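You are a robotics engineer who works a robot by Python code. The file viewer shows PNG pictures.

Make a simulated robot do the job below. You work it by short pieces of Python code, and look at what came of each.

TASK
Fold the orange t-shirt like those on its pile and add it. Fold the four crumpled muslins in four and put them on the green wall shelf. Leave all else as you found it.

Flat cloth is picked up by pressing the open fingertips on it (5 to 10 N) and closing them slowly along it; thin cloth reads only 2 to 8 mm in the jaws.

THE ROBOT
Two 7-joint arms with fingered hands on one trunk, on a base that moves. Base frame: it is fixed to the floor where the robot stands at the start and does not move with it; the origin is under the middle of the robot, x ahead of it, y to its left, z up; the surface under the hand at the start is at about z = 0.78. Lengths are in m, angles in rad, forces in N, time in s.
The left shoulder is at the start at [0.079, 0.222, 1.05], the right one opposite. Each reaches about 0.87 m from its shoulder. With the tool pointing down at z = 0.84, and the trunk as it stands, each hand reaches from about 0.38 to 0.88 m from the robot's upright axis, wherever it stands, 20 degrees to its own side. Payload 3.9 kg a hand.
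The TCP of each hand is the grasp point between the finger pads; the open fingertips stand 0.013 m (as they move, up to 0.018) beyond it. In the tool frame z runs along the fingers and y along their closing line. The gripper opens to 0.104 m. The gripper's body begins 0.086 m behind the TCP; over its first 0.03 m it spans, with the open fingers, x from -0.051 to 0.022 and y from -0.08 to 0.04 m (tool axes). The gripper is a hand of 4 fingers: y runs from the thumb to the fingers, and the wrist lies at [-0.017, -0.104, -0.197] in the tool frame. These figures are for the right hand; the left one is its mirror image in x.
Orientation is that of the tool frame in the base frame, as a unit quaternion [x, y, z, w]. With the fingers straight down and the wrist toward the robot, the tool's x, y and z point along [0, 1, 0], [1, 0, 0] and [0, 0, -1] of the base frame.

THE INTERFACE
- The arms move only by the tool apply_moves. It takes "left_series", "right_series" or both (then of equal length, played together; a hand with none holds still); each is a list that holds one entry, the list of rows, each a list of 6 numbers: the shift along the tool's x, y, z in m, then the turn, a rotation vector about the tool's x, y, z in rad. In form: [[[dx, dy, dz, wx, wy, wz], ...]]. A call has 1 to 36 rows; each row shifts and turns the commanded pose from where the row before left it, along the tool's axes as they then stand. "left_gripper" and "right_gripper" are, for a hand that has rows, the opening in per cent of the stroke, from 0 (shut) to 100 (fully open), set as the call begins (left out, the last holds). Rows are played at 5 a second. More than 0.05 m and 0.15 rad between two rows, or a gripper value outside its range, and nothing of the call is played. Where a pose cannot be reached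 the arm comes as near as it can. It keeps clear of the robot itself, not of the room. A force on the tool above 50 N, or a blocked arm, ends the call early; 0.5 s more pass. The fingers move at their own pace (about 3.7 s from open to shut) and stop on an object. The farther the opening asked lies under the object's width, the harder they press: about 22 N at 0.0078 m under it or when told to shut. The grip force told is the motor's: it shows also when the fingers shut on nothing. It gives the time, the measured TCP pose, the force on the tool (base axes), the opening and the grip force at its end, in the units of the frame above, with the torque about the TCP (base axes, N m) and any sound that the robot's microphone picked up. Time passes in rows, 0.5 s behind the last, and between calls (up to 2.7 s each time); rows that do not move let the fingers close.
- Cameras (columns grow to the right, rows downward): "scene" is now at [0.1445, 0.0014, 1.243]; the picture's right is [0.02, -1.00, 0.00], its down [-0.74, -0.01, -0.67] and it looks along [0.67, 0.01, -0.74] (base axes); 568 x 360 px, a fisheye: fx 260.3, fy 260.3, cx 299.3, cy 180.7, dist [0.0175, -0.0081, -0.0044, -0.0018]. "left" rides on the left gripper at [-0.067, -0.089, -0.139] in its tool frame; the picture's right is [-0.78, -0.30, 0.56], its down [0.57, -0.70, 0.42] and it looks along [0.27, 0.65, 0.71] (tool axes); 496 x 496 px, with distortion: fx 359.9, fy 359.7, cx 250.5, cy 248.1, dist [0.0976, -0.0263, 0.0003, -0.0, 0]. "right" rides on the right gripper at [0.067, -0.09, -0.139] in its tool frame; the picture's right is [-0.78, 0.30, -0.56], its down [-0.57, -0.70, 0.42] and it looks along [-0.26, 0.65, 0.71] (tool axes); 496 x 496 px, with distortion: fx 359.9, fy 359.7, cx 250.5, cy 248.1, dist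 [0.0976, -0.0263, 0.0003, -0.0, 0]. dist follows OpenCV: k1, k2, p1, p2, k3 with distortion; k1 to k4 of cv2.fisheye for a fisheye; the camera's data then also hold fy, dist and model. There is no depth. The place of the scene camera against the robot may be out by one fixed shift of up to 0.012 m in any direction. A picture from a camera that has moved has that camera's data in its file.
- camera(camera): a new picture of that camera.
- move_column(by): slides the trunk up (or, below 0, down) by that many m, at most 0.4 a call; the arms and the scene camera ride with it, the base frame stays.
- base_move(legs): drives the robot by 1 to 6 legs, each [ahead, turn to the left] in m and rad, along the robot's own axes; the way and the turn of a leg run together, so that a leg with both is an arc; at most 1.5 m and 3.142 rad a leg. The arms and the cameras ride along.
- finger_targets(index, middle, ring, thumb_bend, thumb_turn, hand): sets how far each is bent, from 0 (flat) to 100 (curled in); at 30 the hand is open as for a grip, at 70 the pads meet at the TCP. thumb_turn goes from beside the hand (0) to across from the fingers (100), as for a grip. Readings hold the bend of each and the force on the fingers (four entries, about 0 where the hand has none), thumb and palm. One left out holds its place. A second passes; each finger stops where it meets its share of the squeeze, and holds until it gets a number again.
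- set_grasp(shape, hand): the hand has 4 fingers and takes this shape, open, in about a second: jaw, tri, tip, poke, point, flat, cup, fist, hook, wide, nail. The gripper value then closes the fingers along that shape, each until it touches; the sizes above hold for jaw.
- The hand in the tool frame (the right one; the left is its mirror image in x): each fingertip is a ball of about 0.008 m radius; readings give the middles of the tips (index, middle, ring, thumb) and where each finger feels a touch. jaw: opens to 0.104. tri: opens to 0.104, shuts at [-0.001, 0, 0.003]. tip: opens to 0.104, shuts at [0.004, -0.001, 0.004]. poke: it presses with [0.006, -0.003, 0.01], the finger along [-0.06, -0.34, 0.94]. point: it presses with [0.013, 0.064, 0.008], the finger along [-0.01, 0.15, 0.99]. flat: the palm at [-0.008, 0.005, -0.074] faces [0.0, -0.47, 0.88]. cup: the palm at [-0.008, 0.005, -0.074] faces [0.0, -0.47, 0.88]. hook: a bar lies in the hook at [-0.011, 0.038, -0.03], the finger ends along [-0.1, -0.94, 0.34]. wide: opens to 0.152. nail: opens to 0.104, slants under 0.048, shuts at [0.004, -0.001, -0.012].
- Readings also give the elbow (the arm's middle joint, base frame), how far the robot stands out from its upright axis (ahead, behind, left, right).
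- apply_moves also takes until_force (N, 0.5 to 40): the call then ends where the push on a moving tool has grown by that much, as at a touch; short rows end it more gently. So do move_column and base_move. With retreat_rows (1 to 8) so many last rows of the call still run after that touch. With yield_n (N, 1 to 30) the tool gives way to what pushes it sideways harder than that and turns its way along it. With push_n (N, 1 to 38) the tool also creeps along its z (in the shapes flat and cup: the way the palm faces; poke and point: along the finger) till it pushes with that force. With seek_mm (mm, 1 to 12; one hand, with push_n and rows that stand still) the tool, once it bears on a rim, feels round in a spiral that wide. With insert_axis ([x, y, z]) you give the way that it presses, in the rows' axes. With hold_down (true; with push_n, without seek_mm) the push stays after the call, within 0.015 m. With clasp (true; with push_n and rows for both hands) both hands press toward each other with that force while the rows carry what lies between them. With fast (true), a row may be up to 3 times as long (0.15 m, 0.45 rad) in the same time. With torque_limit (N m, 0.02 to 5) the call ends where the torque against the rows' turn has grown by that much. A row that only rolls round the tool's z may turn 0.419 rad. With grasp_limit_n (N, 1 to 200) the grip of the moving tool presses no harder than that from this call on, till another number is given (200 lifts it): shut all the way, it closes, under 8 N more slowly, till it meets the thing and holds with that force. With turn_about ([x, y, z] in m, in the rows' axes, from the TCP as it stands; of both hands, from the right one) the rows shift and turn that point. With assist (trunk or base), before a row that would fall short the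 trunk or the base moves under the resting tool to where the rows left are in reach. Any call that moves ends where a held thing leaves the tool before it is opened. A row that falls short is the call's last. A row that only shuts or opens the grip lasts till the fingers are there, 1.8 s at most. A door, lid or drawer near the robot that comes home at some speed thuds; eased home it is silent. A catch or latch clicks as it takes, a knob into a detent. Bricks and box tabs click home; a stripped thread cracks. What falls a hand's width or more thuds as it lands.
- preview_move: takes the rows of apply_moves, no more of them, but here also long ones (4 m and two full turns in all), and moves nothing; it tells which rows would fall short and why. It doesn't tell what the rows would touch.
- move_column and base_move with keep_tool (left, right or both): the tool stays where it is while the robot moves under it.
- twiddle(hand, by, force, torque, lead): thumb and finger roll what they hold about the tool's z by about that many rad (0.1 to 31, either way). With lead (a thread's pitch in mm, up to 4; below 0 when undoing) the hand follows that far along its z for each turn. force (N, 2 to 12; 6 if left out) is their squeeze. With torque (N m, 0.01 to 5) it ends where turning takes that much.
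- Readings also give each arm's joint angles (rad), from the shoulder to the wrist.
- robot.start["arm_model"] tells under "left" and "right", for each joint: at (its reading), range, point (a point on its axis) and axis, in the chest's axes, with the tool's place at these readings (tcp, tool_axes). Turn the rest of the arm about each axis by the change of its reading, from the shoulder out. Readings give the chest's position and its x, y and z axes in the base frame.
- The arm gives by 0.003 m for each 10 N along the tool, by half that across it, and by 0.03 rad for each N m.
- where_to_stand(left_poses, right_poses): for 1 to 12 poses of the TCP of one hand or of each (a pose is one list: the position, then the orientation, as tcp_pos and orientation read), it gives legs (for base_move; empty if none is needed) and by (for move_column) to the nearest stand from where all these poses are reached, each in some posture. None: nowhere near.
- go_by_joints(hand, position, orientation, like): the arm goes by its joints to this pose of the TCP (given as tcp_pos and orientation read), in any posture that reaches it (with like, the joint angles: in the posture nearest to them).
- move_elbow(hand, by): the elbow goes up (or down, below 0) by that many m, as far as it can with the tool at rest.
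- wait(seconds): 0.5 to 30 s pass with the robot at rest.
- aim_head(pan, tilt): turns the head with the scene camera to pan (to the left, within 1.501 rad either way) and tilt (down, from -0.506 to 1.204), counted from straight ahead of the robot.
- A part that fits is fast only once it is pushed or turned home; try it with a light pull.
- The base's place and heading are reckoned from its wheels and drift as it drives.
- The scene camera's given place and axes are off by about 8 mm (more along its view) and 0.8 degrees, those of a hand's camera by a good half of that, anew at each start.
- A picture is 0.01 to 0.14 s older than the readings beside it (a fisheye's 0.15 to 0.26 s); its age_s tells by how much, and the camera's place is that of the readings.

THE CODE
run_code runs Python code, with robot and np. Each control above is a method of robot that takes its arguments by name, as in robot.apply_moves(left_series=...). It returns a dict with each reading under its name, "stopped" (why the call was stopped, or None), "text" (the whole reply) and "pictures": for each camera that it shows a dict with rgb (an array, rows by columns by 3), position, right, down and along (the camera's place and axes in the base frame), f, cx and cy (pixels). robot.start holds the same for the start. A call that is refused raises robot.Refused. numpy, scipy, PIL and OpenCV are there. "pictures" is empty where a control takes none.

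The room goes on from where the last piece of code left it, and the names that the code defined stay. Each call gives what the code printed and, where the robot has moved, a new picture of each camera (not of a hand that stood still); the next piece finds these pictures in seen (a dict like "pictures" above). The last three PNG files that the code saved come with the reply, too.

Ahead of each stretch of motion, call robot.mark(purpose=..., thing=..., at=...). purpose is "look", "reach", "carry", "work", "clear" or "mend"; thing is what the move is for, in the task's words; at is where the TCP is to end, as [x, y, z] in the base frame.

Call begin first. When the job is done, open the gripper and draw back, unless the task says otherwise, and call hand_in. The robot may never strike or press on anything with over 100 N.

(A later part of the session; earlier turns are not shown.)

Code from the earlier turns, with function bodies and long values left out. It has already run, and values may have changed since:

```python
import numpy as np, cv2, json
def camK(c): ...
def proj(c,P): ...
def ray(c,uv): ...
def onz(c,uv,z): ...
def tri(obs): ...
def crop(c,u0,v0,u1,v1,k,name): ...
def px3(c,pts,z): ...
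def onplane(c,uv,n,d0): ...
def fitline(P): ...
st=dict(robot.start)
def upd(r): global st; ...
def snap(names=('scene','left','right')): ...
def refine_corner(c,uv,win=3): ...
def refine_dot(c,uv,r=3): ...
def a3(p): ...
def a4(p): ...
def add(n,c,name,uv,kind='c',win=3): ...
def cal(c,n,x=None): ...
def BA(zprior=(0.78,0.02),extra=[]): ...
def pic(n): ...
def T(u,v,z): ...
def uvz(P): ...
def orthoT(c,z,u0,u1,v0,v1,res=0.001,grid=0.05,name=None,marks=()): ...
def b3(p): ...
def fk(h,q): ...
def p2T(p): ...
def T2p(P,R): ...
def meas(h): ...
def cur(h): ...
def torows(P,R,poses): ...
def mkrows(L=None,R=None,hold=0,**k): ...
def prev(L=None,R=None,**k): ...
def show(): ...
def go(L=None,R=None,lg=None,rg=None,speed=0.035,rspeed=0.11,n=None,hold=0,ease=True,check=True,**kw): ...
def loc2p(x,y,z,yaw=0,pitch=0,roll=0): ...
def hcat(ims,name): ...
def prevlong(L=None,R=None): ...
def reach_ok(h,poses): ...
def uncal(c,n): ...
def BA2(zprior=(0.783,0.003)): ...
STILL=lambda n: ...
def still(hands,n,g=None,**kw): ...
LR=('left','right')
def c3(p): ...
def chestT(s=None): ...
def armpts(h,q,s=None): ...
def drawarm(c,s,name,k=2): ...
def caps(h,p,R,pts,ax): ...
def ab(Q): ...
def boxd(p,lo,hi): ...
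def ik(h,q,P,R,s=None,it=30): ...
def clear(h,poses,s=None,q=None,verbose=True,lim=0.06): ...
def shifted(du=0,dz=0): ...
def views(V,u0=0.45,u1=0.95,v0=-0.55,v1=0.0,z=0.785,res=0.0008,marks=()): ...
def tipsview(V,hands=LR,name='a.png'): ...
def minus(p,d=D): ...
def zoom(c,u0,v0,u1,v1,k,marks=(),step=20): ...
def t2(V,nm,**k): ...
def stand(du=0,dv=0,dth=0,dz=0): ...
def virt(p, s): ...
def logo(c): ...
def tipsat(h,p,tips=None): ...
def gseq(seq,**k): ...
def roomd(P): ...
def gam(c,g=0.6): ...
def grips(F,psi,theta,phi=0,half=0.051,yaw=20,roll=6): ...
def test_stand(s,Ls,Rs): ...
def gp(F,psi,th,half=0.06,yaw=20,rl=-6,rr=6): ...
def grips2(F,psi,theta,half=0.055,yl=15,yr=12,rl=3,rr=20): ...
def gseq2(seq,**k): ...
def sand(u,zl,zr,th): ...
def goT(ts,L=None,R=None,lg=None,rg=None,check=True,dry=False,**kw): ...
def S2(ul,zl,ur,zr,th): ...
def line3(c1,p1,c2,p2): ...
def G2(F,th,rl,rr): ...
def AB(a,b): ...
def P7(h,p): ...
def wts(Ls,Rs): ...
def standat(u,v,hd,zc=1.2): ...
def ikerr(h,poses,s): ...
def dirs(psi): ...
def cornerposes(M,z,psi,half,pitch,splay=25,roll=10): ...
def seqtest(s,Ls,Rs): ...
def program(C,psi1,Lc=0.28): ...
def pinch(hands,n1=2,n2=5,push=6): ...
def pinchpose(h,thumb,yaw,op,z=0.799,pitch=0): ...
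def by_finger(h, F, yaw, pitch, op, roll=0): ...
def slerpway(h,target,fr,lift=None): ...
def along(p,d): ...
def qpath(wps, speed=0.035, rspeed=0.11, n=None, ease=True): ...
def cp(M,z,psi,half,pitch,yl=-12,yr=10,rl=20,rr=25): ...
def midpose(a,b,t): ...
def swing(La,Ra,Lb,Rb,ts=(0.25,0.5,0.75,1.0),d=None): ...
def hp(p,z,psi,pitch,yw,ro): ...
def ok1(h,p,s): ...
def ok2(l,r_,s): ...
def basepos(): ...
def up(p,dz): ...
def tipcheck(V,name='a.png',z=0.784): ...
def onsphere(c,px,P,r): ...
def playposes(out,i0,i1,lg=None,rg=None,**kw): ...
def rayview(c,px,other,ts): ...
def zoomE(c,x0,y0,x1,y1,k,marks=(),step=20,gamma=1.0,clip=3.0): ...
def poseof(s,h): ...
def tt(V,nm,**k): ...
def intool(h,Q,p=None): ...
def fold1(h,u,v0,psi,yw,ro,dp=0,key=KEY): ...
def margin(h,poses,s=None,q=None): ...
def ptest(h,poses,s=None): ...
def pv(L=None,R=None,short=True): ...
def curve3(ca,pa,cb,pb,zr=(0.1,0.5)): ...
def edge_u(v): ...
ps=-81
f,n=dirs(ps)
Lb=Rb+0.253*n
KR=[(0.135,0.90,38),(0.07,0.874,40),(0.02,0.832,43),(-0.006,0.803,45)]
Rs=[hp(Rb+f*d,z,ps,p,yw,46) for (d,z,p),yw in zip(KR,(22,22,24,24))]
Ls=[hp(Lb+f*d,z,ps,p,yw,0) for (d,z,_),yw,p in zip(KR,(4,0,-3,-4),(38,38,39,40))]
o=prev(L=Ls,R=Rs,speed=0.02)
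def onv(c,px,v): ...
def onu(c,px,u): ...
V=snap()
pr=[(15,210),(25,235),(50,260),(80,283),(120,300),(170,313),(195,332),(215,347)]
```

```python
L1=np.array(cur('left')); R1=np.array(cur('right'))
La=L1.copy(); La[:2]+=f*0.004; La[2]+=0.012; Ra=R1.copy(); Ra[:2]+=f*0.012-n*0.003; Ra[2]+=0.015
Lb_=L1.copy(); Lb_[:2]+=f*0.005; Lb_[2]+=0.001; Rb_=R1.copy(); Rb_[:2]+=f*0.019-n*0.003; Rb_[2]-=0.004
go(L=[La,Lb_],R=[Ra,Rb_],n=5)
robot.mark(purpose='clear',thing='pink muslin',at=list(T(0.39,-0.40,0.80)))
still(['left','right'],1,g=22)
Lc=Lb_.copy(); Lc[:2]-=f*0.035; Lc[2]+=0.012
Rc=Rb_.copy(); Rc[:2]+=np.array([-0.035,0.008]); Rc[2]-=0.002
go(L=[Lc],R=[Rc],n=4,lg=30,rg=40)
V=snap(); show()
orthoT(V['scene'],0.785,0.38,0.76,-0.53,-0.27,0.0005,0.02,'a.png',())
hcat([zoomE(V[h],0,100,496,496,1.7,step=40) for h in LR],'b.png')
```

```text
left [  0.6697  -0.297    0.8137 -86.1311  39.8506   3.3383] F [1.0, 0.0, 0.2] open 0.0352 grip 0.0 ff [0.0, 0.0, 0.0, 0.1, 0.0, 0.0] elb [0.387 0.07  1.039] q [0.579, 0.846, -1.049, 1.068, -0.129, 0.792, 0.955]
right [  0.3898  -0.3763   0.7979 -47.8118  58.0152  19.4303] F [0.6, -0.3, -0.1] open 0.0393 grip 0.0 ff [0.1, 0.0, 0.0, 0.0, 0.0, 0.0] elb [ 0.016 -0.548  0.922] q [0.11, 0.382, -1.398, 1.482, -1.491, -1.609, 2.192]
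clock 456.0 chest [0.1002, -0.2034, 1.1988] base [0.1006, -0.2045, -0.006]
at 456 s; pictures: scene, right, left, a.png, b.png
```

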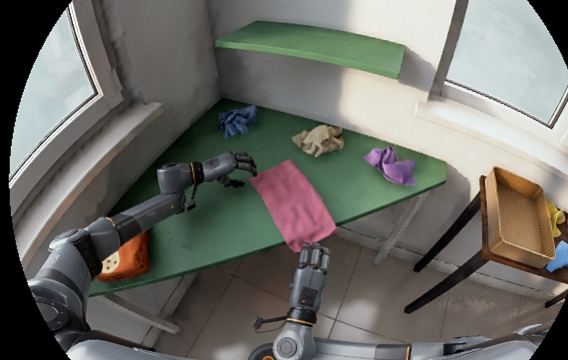

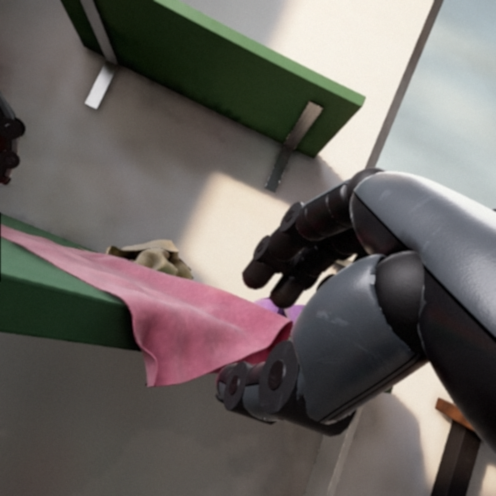

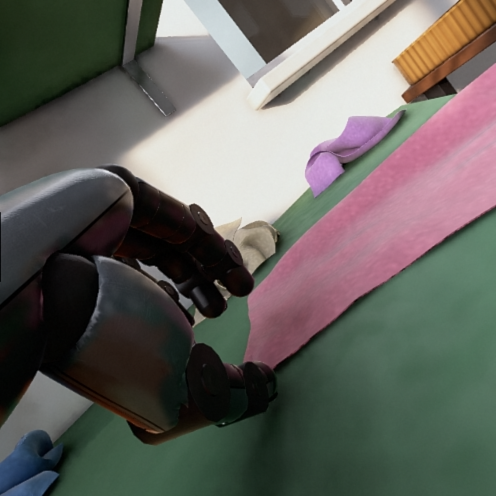

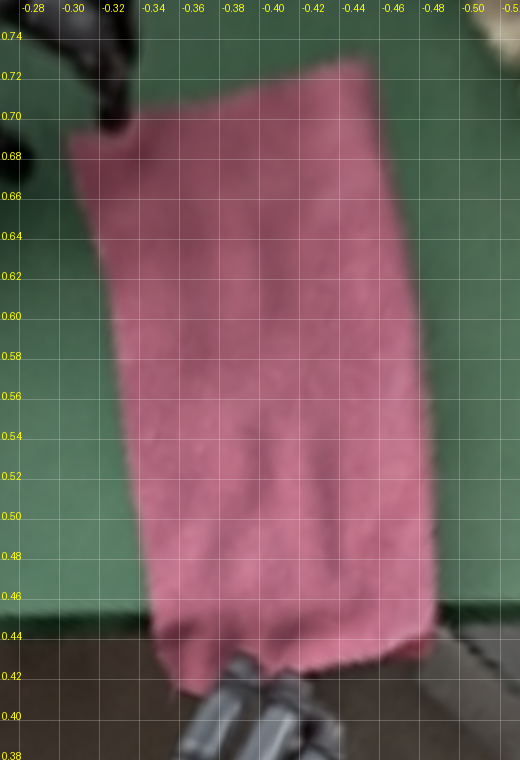

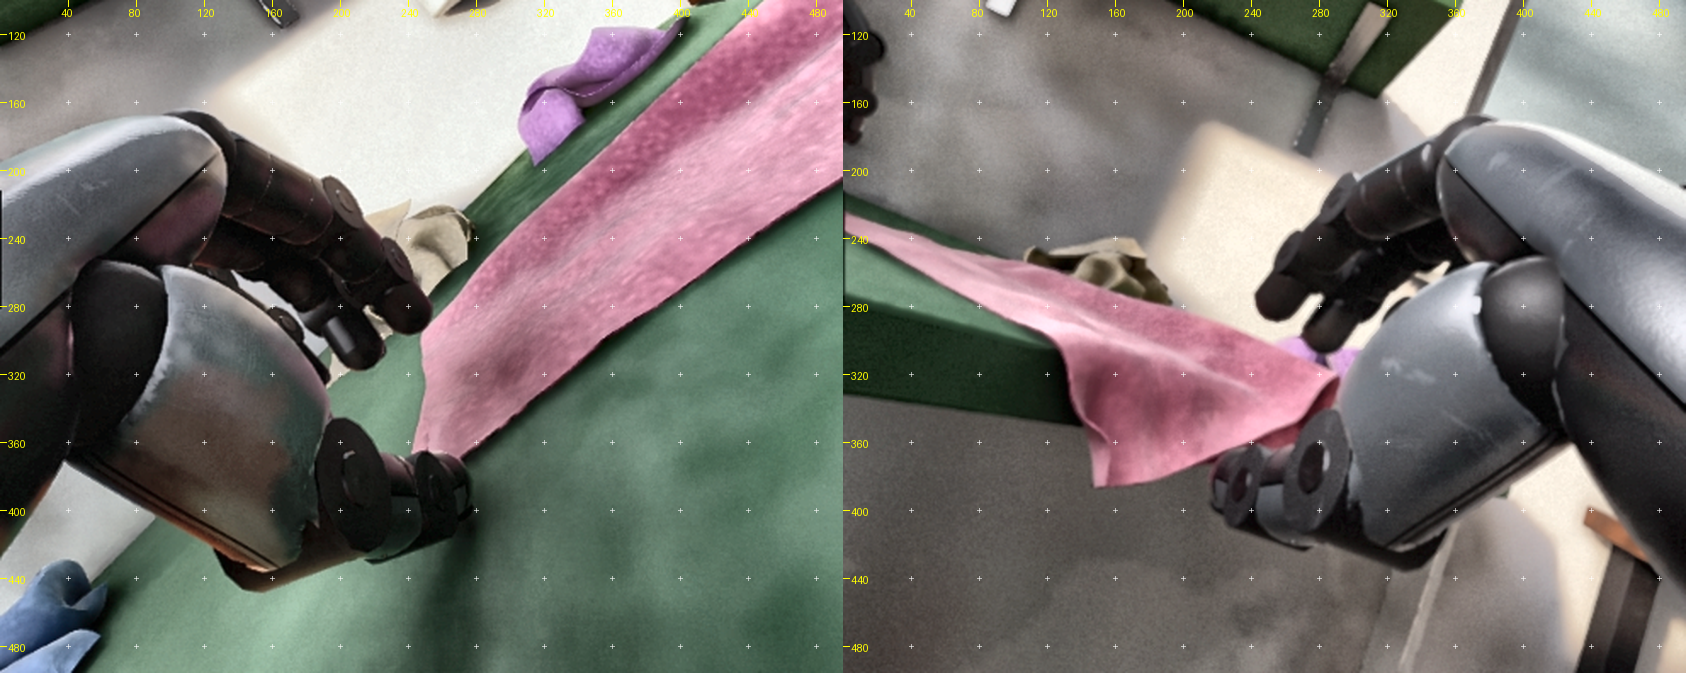

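```python
Lp=[0.668,-0.385,0.801,-72,2,0]; Rp_=[0.505,-0.42,0.801,-22,2,0]
Ls=[[0.668,-0.345,0.845,-78,20,0],up(Lp,0.015),Lp]; Rs=[[0.43,-0.395,0.845,-36,30,10],up(Rp_,0.02),Rp_]
o=prev(L=Ls,R=Rs,speed=0.025); clear('left',o['left']); clear('right',o['right'])
robot.mark(purpose='mend',thing='pink muslin',at=list(T(*Rp_[:3])))
go(L=Ls,R=Rs,speed=0.025,lg=30,rg=30)
V=snap(); show()
print(np.round(tipsat('left',cur('left')),3),np.round(tipsat('right',cur('right')),3))
hcat([zoomE(V[h],0,100,496,496,1.7,step=40) for h in LR],'b.png')
```

```text
13 rows: ['every row is in reach']
left ikerr 0.000 {'table': (0.05, 'wrist', 0)}
right ikerr 0.000 {}
left [  0.6681  -0.3852   0.8011 -71.4736   1.9581   0.0335] F [0.3, 0.1, 0.2] open 0.0325 grip 0.0 ff [0.1, 0.0, 0.0, 0.0, 0.1, 0.1] elb [ 0.471 -0.038  1.172] q [1.337, 0.744, -1.958, 1.098, -0.431, 0.321, 2.063]
right [  0.5049  -0.4214   0.8004 -22.0841   2.1885  -0.0532] F [0.2, -0.2, -0.2] open 0.0315 grip 0.0 ff [0.0, 0.0, 0.1, 0.1, 0.0, 0.0] elb [ 0.102 -0.574  0.947] q [0.37, 0.37, -0.967, 1.806, -0.106, -1.381, 1.147]
clock 459.6 chest [0.1001, -0.2036, 1.199] base [0.1006, -0.2045, -0.006]
[[ 0.667 -0.412  0.798]
 [ 0.686 -0.404  0.799]
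 [ 0.706 -0.396  0.802]
 [ 0.661 -0.361  0.797]] [[ 0.531 -0.423  0.797]
 [ 0.523 -0.441  0.798]
 [ 0.515 -0.46   0.801]
 [ 0.482 -0.412  0.797]]
at 460 s; pictures: scene, right, left, b.png
```

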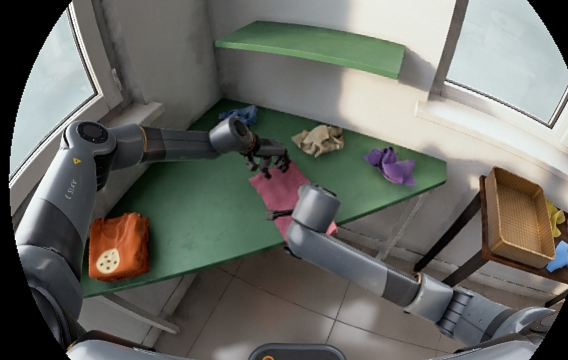

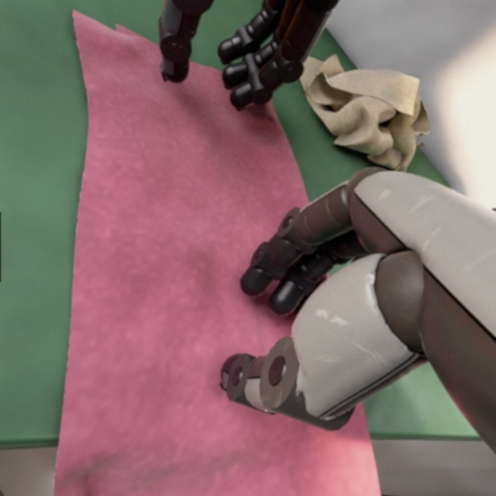

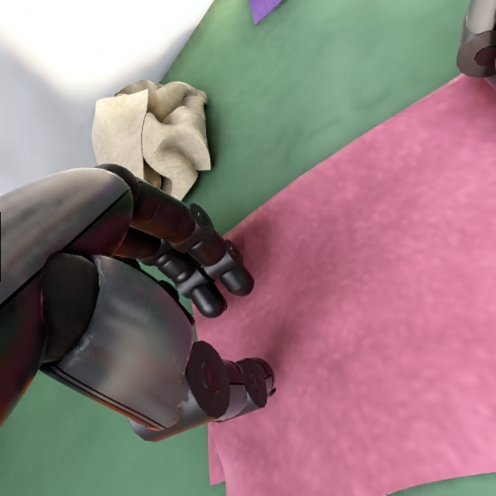

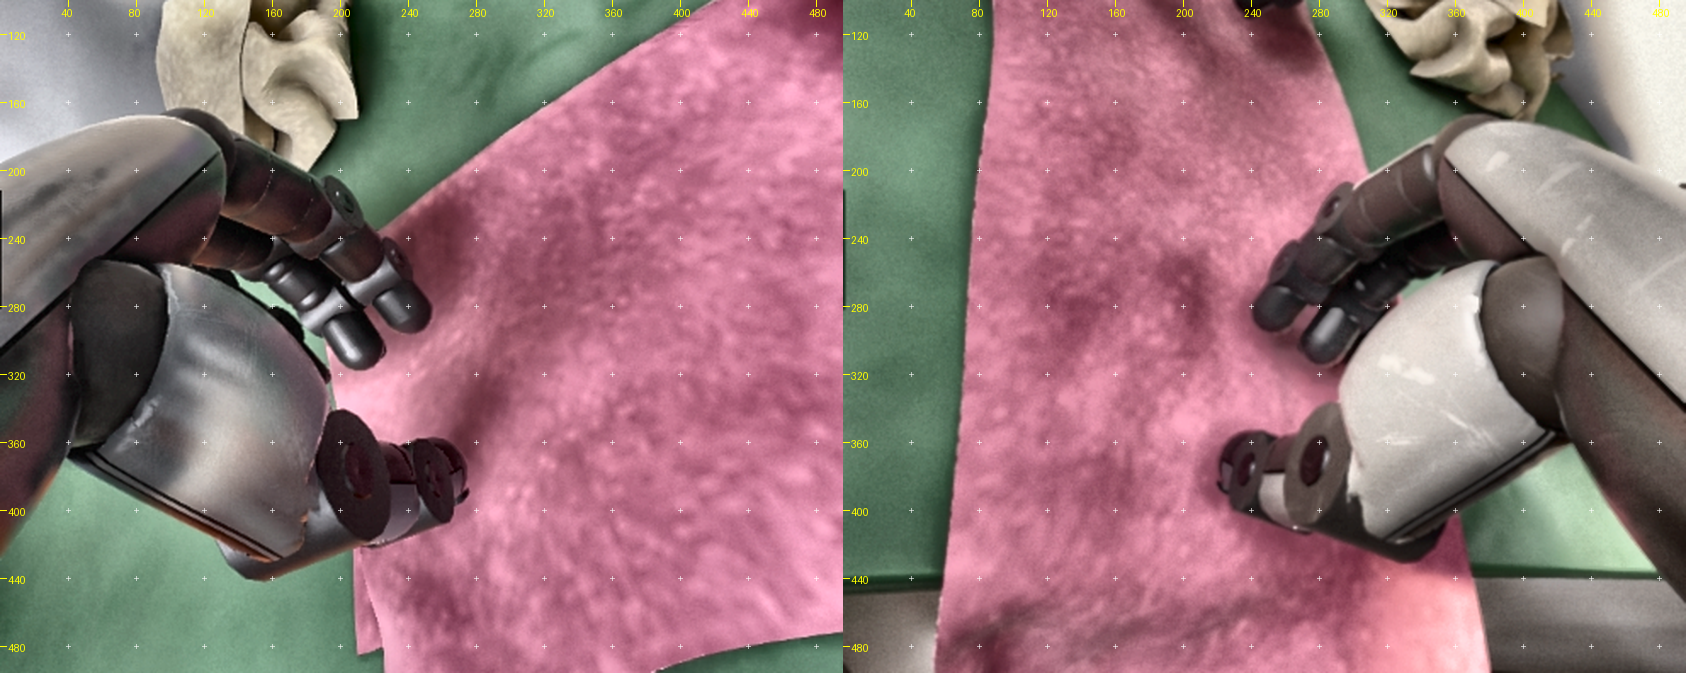

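```python
def corners_now(V):
    print('R cam top far',np.round(uvz(onz(V['right'],[(73,10),(116,24)],0.784)),3),' L cam bottom',np.round(uvz(onz(V['left'],[(211,484)],0.783)),3))
corners_now(V)
V0=V
still(['left','right'],3,push_n=2.0); show()
Lq=np.array(cur('left')); Rq=np.array(cur('right')); Lq[:2]+=f*0.012; Rq[:2]+=f*0.014
go(L=[Lq],R=[Rq],n=4,push_n=2.0,check=False)
V=snap(); show()
hcat([orthoT(X_['right'],0.785,0.42,0.76,-0.53,-0.27,0.0005,0.02,None,()) for X_ in (V0,V)],'a.png')
hcat([orthoT(X_['left'],0.785,0.52,0.76,-0.53,-0.27,0.0005,0.02,None,()) for X_ in (V0,V)],'b.png')
```

```text
R cam top far [[ 0.692 -0.302  0.784]
 [ 0.703 -0.326  0.784]]  L cam bottom [[ 0.693 -0.328  0.783]]
left [  0.6686  -0.3852   0.7998 -71.4736   1.9581   0.0335] F [0.6, 0.1, 0.3] open 0.0325 grip 0.0 ff [0.0, 0.0, 0.0, 0.0, 0.0, 0.0] elb [ 0.471 -0.038  1.171] q [1.332, 0.742, -1.955, 1.094, -0.429, 0.321, 2.059]
right [  0.5047  -0.4214   0.7986 -22.0841   2.1885  -0.0532] F [-0.1, -0.4, -0.6] open 0.0315 grip 0.0 ff [0.0, 0.0, 0.0, 0.0, 0.0, 0.0] elb [ 0.101 -0.573  0.946] q [0.368, 0.37, -0.969, 1.805, -0.11, -1.377, 1.148]
clock 460.4 chest [0.1002, -0.2036, 1.199] base [0.1006, -0.2045, -0.006]
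left [  0.67    -0.3971   0.7963 -71.471    2.0276  -0.113 ] F [0.3, 0.1, 0.2] open 0.0325 grip 0.0 ff [0.1, 0.1, 0.0, 0.1, 0.0, 0.0] elb [ 0.47  -0.051  1.165] q [1.328, 0.696, -1.957, 1.042, -0.417, 0.332, 2.061]
right [  0.5072  -0.4343   0.7955 -22.0841   2.1885  -0.0532] F [-0.2, 0.7, 2.3] open 0.0315 grip 0.1 ff [0.0, 0.0, 0.0, 0.0, 0.0, 0.0] elb [ 0.098 -0.578  0.948] q [0.363, 0.389, -0.949, 1.798, -0.094, -1.351, 1.134]
clock 461.7 chest [0.0998, -0.2035, 1.199] base [0.1006, -0.2045, -0.006]
at 462 s; pictures: scene, right, left, a.png, b.png
```

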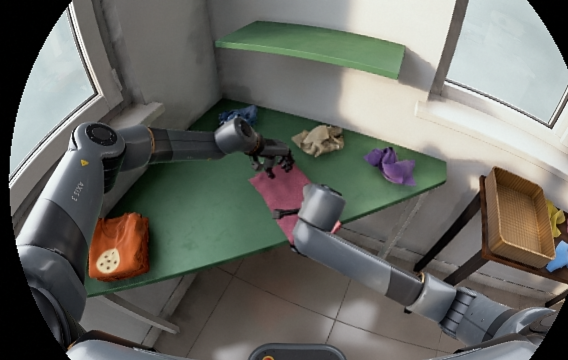

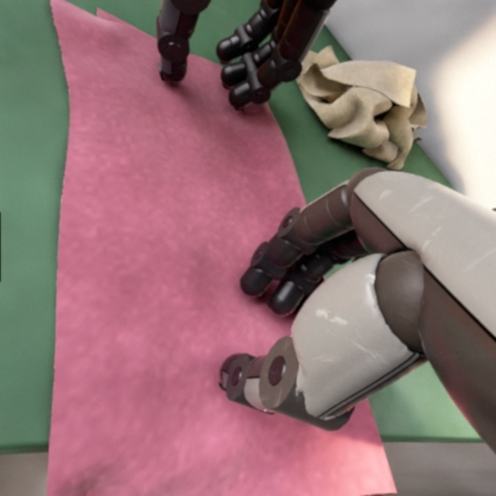

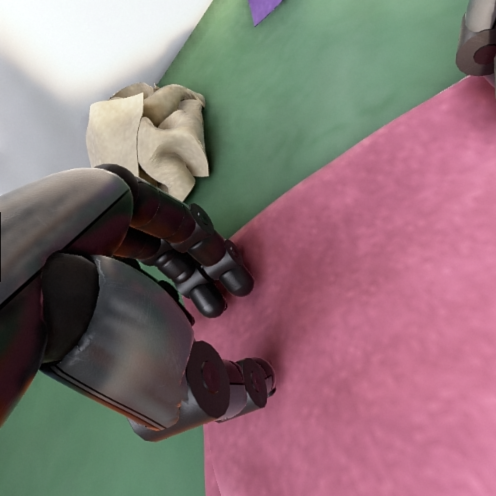

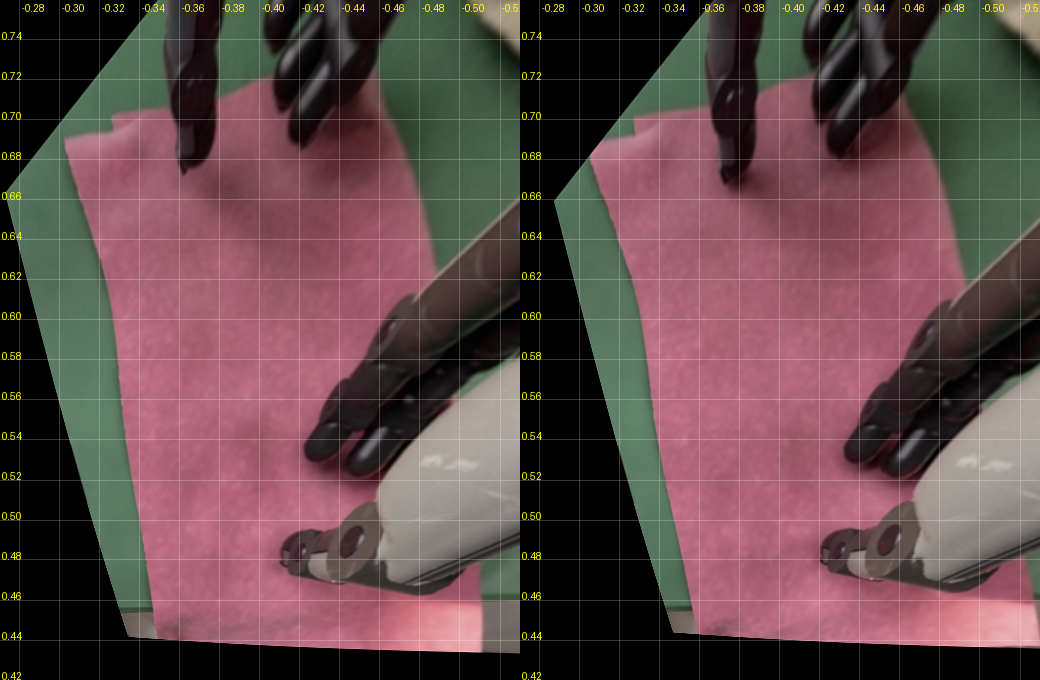

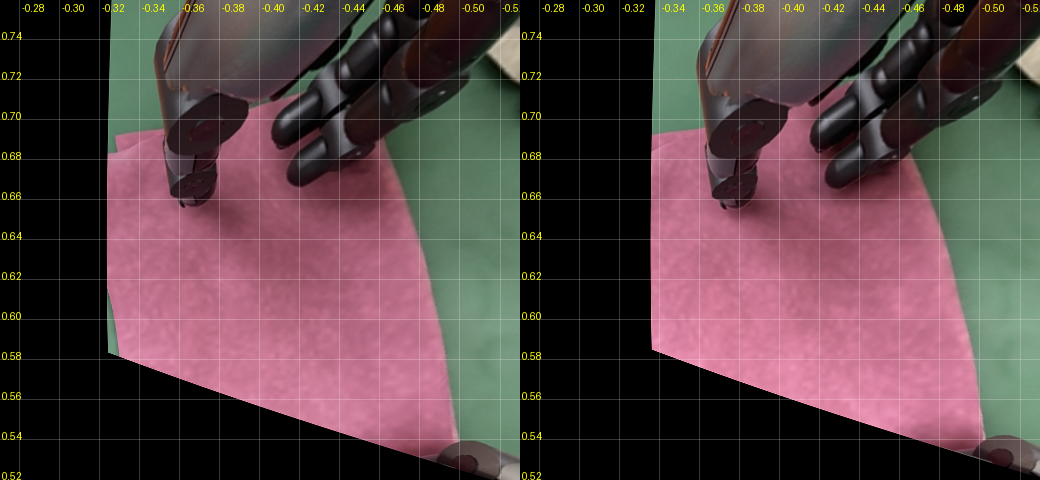

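```python
V1=V
go(L=[up(cur('left'),-0.003)],n=2,until_force=1.5,check=False); show()
Lq=np.array(cur('left')); Rq=np.array(cur('right')); Lq[:2]+=f*0.016; Rq[:2]+=f*0.012
go(L=[Lq],R=[Rq],n=4,push_n=2.0,check=False)
V=snap(); show()
hcat([orthoT(X_['right'],0.785,0.42,0.76,-0.56,-0.29,0.0005,0.02,None,()) for X_ in (V1,V)],'a.png')
hcat([orthoT(X_['scene'],0.785,0.40,0.76,-0.56,-0.27,0.0005,0.02,None,()) for X_ in (V1,V)],'b.png')
```

```text
left [  0.6698  -0.3966   0.7933 -71.471    2.0276  -0.113 ] F [0.4, 0.2, 0.4] open 0.0325 grip 0.1 ff [0.1, 0.0, 0.2, 0.0, 0.0, 0.1] elb [ 0.469 -0.05   1.163] q [1.319, 0.691, -1.953, 1.035, -0.415, 0.33, 2.054]
right [  0.5069  -0.4345   0.7954 -22.0026   2.11    -0.1369] F [-0.5, 0.4, 2.3] open 0.0313 grip 0.1 ff [0.1, 0.0, 0.1, 0.1, 0.1, 0.1] elb [ 0.098 -0.578  0.948] q [0.363, 0.391, -0.949, 1.798, -0.093, -1.351, 1.134]
clock 462.7 chest [0.0998, -0.2034, 1.199] base [0.1006, -0.2045, -0.006]
left [  0.6723  -0.4122   0.7926 -71.4725   1.8117  -0.0361] F [-0.5, 0.8, 2.9] open 0.032 grip 0.1 ff [0.0, 0.0, 0.0, 0.1, 0.7, 0.0] elb [ 0.468 -0.067  1.158] q [1.325, 0.634, -1.962, 0.967, -0.401, 0.349, 2.065]
right [  0.5089  -0.4466   0.7958 -22.0841   2.1885  -0.0532] F [-0.2, 0.3, 0.5] open 0.0315 grip 0.1 ff [0.1, 0.0, 0.0, 0.0, 0.0, 0.0] elb [ 0.095 -0.584  0.949] q [0.361, 0.408, -0.93, 1.799, -0.075, -1.335, 1.119]
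clock 464.0 chest [0.0995, -0.2035, 1.199] base [0.1006, -0.2045, -0.006]
at 464 s; pictures: scene, right, left, a.png, b.png
```

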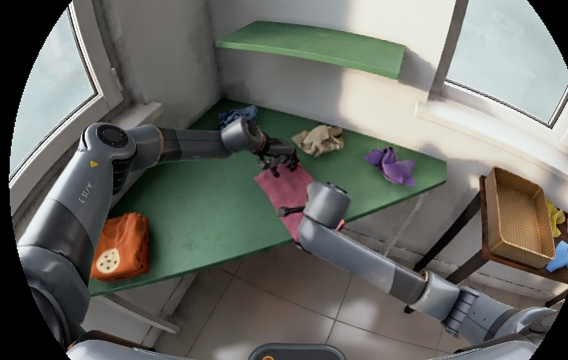

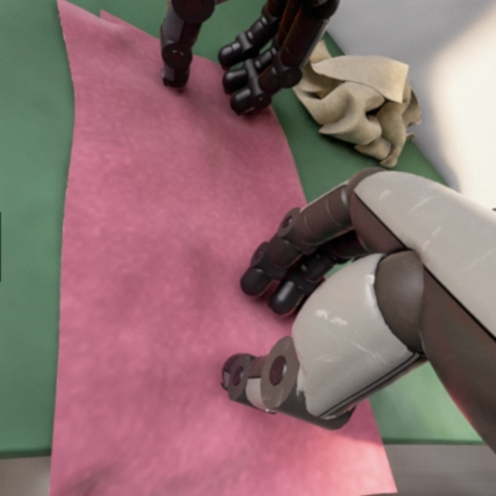

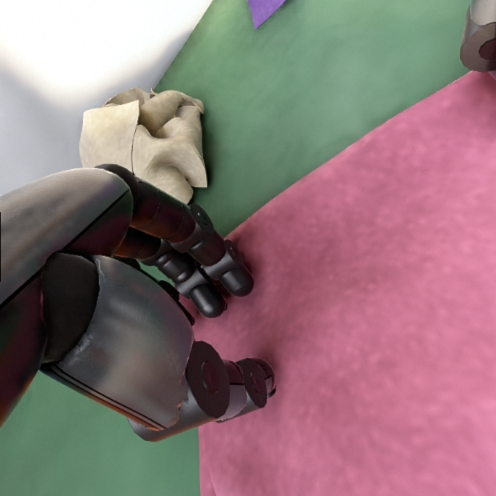

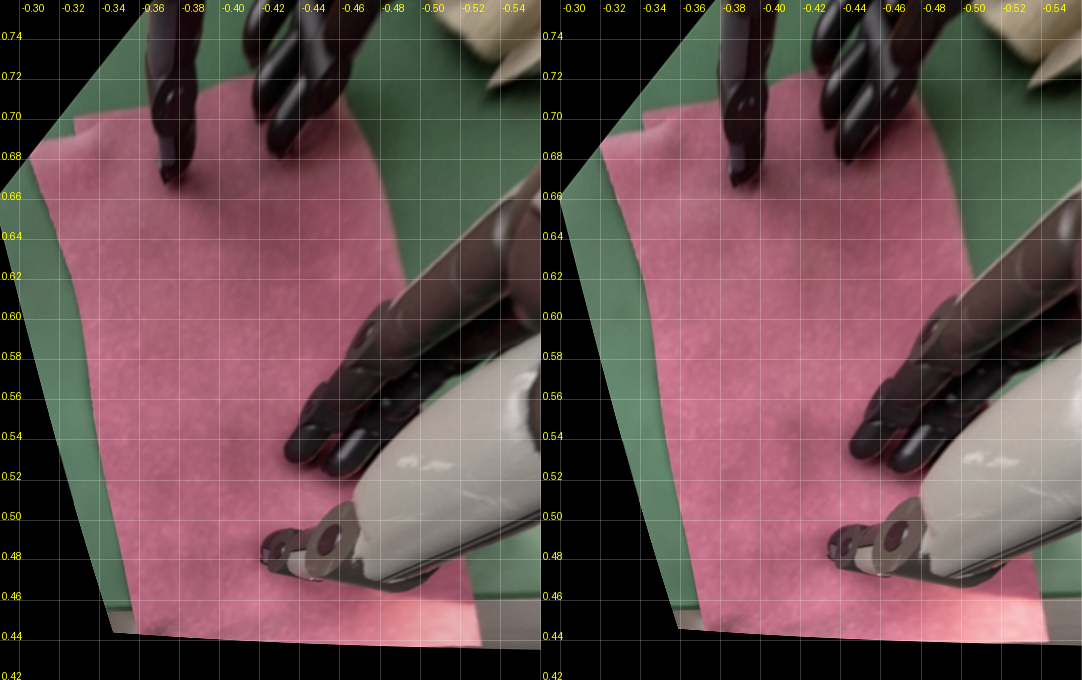

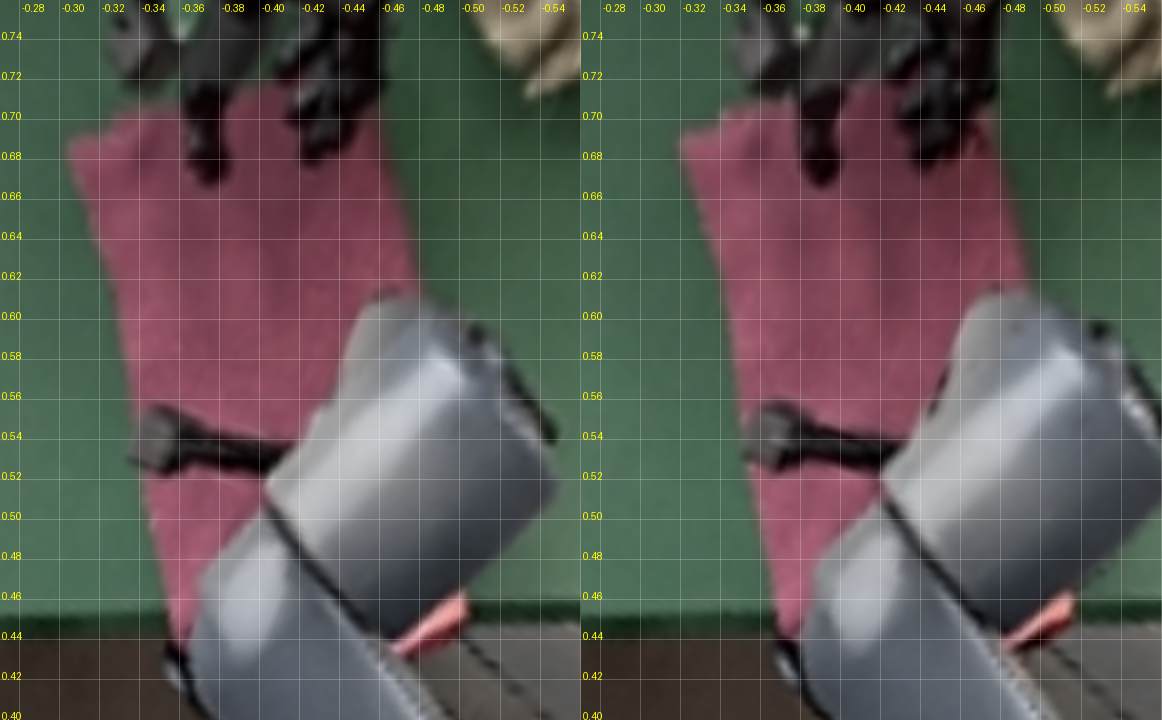

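```python
def rigid(p,C,ang,d=(0,0)):
    a=np.radians(ang); Rm=np.array([[np.cos(a),-np.sin(a)],[np.sin(a),np.cos(a)]]); q=np.array(p,float)
    q[:2]=np.array(C)+Rm@(q[:2]-C)+d; q[3]+=ang; return q
C=cur('left')[:2]
Lq=rigid(cur('left'),C,-7,(0.004,0)); Rq=rigid(cur('right'),C,-7,(0.004,0))
robot.mark(purpose='work',thing='pink muslin',at=list(T(*Rq[:3])))
go(L=[Lq],R=[Rq],n=5,push_n=2.0)
show()
# plan: lift off and go round to the front edge, thumbs low
GK=dict(half=0.047,yl=15,yr=10,rl=17,rr=17)
def thumbF(h,Tm,psi,theta,op,k):
    # pose with the thumb tip's middle at Tm
    g=grips2((0,0,0),psi,theta,**k)[h]; g=np.array(g,float); g[:3]=Tm
    return np.array(along(g,[0,op/2+0.009,-0.002]))
for th in(60,68):
  for Tu,Tz,op in((0.39,0.742,0.05),(0.449,0.738,0.05),(0.447,0.775,0.03),(0.447,0.778,0.0)):
    l=thumbF('left',(Tu-0.002,-0.382,Tz),2,th,op,GK); r_=thumbF('right',(Tu+0.002,-0.468,Tz),2,th,op,GK)
    print(th,Tu,Tz,ok2(l,r_,st),np.round(l,3),np.round(r_,3))
```

```text
left [  0.6756  -0.4127   0.7926 -78.6856   1.8579  -0.174 ] F [0.0, -0.1, 1.1] open 0.0317 grip 0.0 ff [0.0, 0.0, 0.0, 0.1, 0.0, 0.1] elb [ 0.465 -0.072  1.143] q [1.278, 0.599, -1.892, 0.857, -0.379, 0.489, 1.895]
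right [  0.5096  -0.4275   0.7959 -29.0646   2.0265   0.0682] F [0.3, -1.5, 3.6] open 0.0294 grip 0.1 ff [0.0, 0.1, 0.0, 0.0, 0.0, 0.0] elb [ 0.107 -0.559  0.942] q [0.368, 0.316, -0.949, 1.747, -0.157, -1.433, 1.225]
clock 465.6 chest [0.0997, -0.2036, 1.199] base [0.1006, -0.2045, -0.006]
60 0.39 0.742 ok [  0.401  -0.389   0.773 -28.665  60.968   9.84 ] [ 0.405 -0.462  0.773 22.32  61.432 -0.769]
60 0.449 0.738 ok [  0.46   -0.389   0.769 -28.665  60.968   9.84 ] [ 0.464 -0.462  0.769 22.32  61.432 -0.769]
60 0.447 0.775 ok [  0.454  -0.387   0.797 -28.665  60.968   9.84 ] [ 0.458 -0.464  0.797 22.32  61.432 -0.769]
60 0.447 0.778 ok [  0.447  -0.384   0.787 -28.665  60.968   9.84 ] [ 0.451 -0.467  0.787 22.32  61.432 -0.769]
68 0.39 0.742 ok [  0.396  -0.39    0.774 -38.317  67.509  20.534] [ 0.401 -0.463  0.774 29.292 68.767 -8.438]
68 0.449 0.738 ok [  0.455  -0.39    0.77  -38.317  67.509  20.534] [ 0.46  -0.463  0.77  29.292 68.767 -8.438]
68 0.447 0.775 ok [  0.45   -0.387   0.798 -38.317  67.509  20.534] [ 0.455 -0.464  0.798 29.292 68.767 -8.438]
68 0.447 0.778 ok [  0.446  -0.384   0.787 -38.317  67.509  20.534] [ 0.45  -0.467  0.787 29.292 68.767 -8.438]
at 466 s; pictures: scene, right, left
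```

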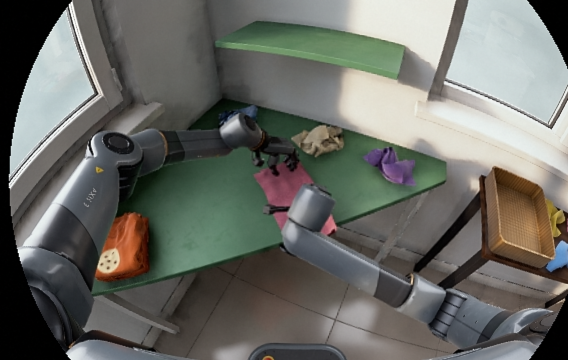

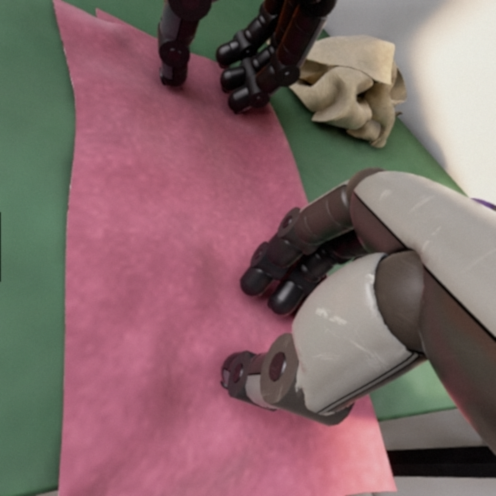

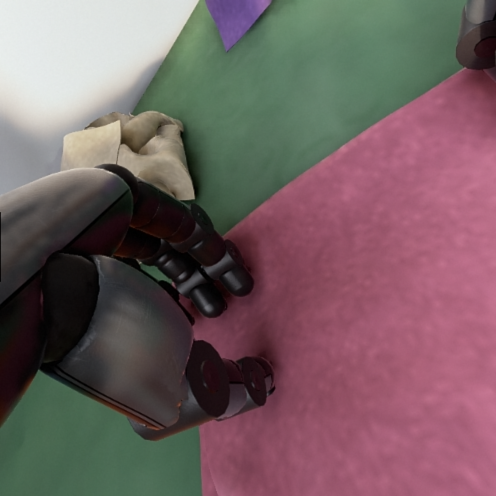

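```python
th=60
l0=thumbF('left',(0.388,-0.382,0.738),2,th,0.052,GK); r0=thumbF('right',(0.392,-0.468,0.738),2,th,0.052,GK)
Ls=[up(cur('left'),0.035),[0.54,-0.34,0.875,-55,30,0],[0.41,-0.36,0.84,-35,52,5],l0]
Rs=[up(cur('right'),0.035),[0.44,-0.47,0.86,-5,28,0],[0.39,-0.475,0.82,15,52,0],r0]
o=prev(L=Ls,R=Rs,speed=0.04); clear('left',o['left']); clear('right',o['right'])
robot.mark(purpose='reach',thing='pink muslin',at=list(T(0.45,-0.425,0.79)))
go(L=Ls,R=Rs,speed=0.04,lg=50,rg=50)
V=snap(); show()
hcat([zoomE(V[h],0,100,496,496,1.7,step=40) for h in LR],'b.png')
orthoT(V['scene'],0.785,0.36,0.76,-0.56,-0.27,0.0005,0.02,'a.png',())
```

```text
17 rows: ['every row is in reach']
left ikerr 0.000 {}
right ikerr 0.000 {}
left [  0.4014  -0.3903   0.7682 -28.3702  61.3494   9.6958] F [0.7, 0.5, 0.7] open 0.0521 grip 0.1 ff [0.0, 0.0, 0.0, 0.0, 0.0, 0.0] elb [ 0.293 -0.015  0.938] q [0.367, 0.368, -1.658, 1.346, -1.321, -1.635, 2.093]
right [ 0.4067 -0.4613  0.7681 21.995  61.3969 -0.8521] F [-0.1, -0.5, 0.1] open 0.0523 grip 0.0 ff [0.0, 0.0, 0.0, 0.0, 0.0, 0.0] elb [-0.09  -0.469  0.925] q [-0.38, 0.195, -0.332, 1.482, -0.639, 0.813, 0.62]
clock 469.6 chest [0.1, -0.2038, 1.1993] base [0.1006, -0.2045, -0.006]
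at 470 s; pictures: scene, right, left, b.png, a.png
```

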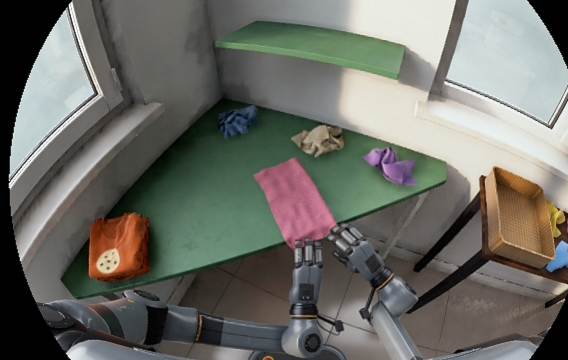

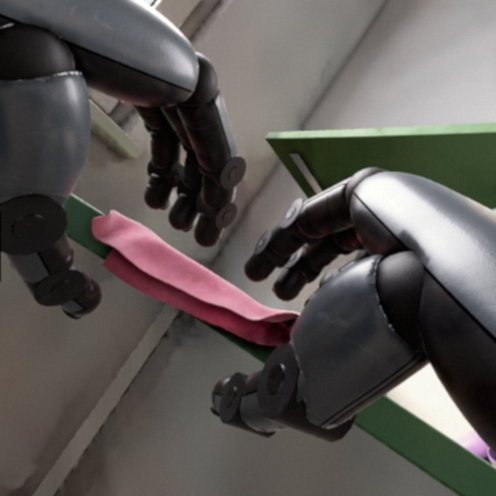

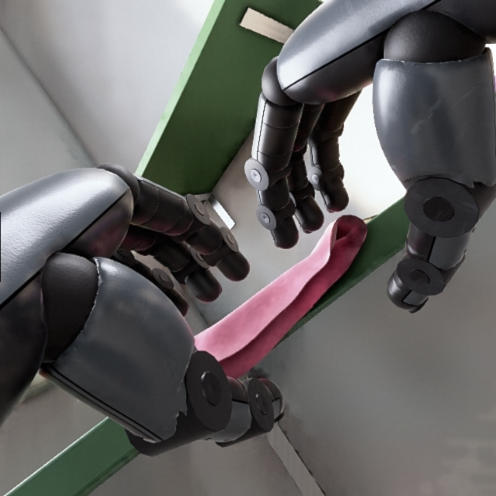

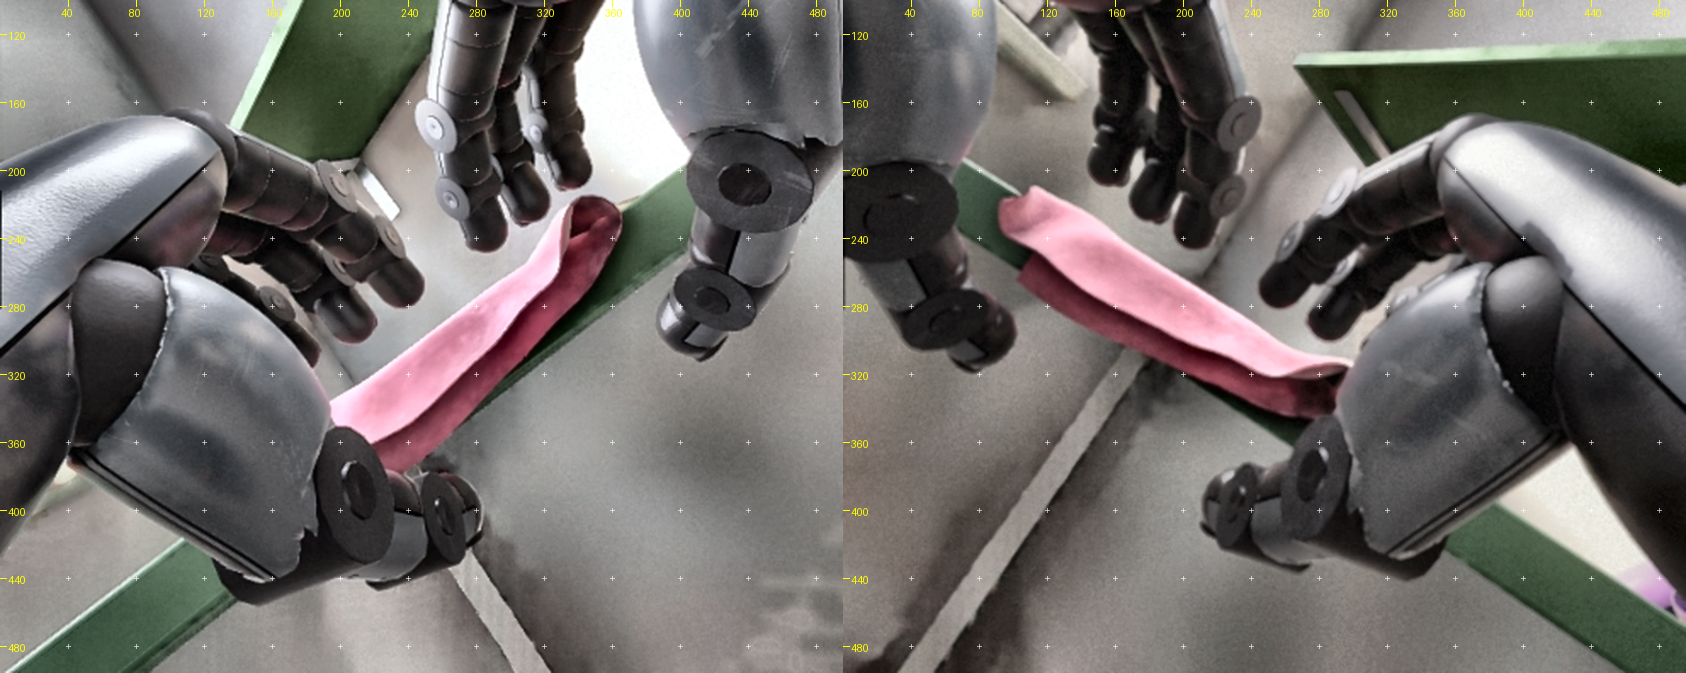

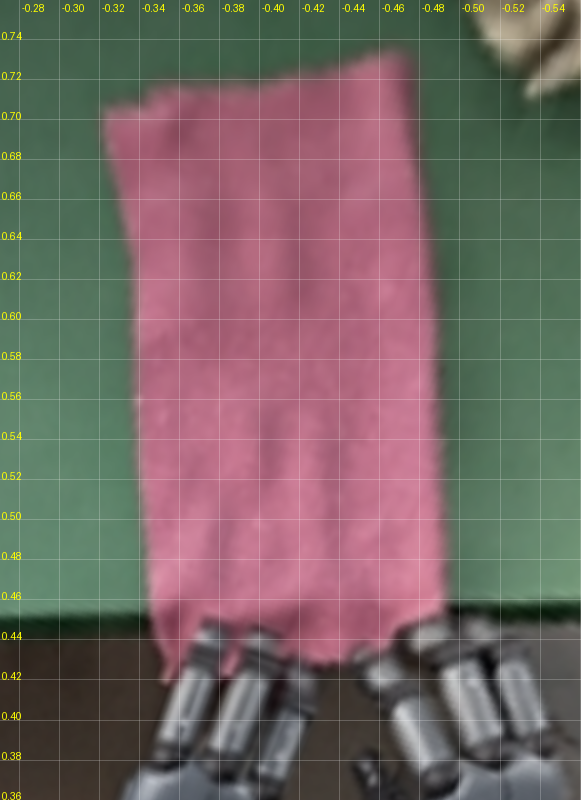

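```python
V=snap()
hcat([zoomE(V['left'],180,180,420,420,3.6,step=20),zoomE(V['right'],60,180,310,400,3.9,step=20)],'b.png')
for h in LR: print(h,np.round(uvz(V[h]['position']),3))
# lower table edge: plane through camera and two picture points, from both cams
def lineplane(c,p1,p2):
    d=ray(c,[p1,p2]); nrm=np.cross(d[0],d[1]); return nrm/np.linalg.norm(nrm),c['position']
for h,pts in(('left',[(85,492),(283,345),(404,250)]),('right',[(78,247),(265,362),(470,492)])):
    print(h,[np.round(onu(V[h],p,0.458),3) for p in pts])
print('bottom corner',[np.round(onu(V['right'],(104,262),u),3) for u in(0.43,0.44,0.45)])
print('top corner',[np.round(onu(V['right'],(94,236),u),3) for u in(0.42,0.43,0.44)])
print('loop',[np.round(onu(V['left'],(364,228),u),3) for u in(0.425,0.435,0.445)])
pl=[(220,378),(245,362),(275,338),(305,312),(335,280),(355,255),(364,235)]
for q,e in curve3(V['right'],[(130,281),(160,297),(200,316),(240,336),(270,343)],V['left'],pl,zr=(0.12,0.28)): print('hem',np.round(q,3),round(e,1))
```

```text
left [ 0.224 -0.404  0.753]
right [ 0.22  -0.455  0.759]
left [array([ 0.458, -0.267,  0.753]), array([ 0.458, -0.405,  0.749]), array([ 0.458, -0.504,  0.751])]
right [array([ 0.458, -0.335,  0.751]), array([ 0.458, -0.478,  0.756]), array([ 0.458, -0.612,  0.761])]
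bottom corner [array([ 0.43 , -0.367,  0.753]), array([ 0.44 , -0.363,  0.753]), array([ 0.45 , -0.359,  0.753])]
top corner [array([ 0.42 , -0.358,  0.762]), array([ 0.43 , -0.353,  0.762]), array([ 0.44 , -0.348,  0.763])]
loop [array([ 0.425, -0.481,  0.774]), array([ 0.435, -0.485,  0.775]), array([ 0.445, -0.489,  0.776])]
hem [ 0.334 -0.418  0.756] 0.0
hem [ 0.372 -0.42   0.755] 0.8
hem [ 0.45  -0.429  0.757] 0.0
hem [ 0.5   -0.457  0.761] 1.4
hem [ 0.442 -0.473  0.767] 0.0
at 470 s; pictures: b.png
```

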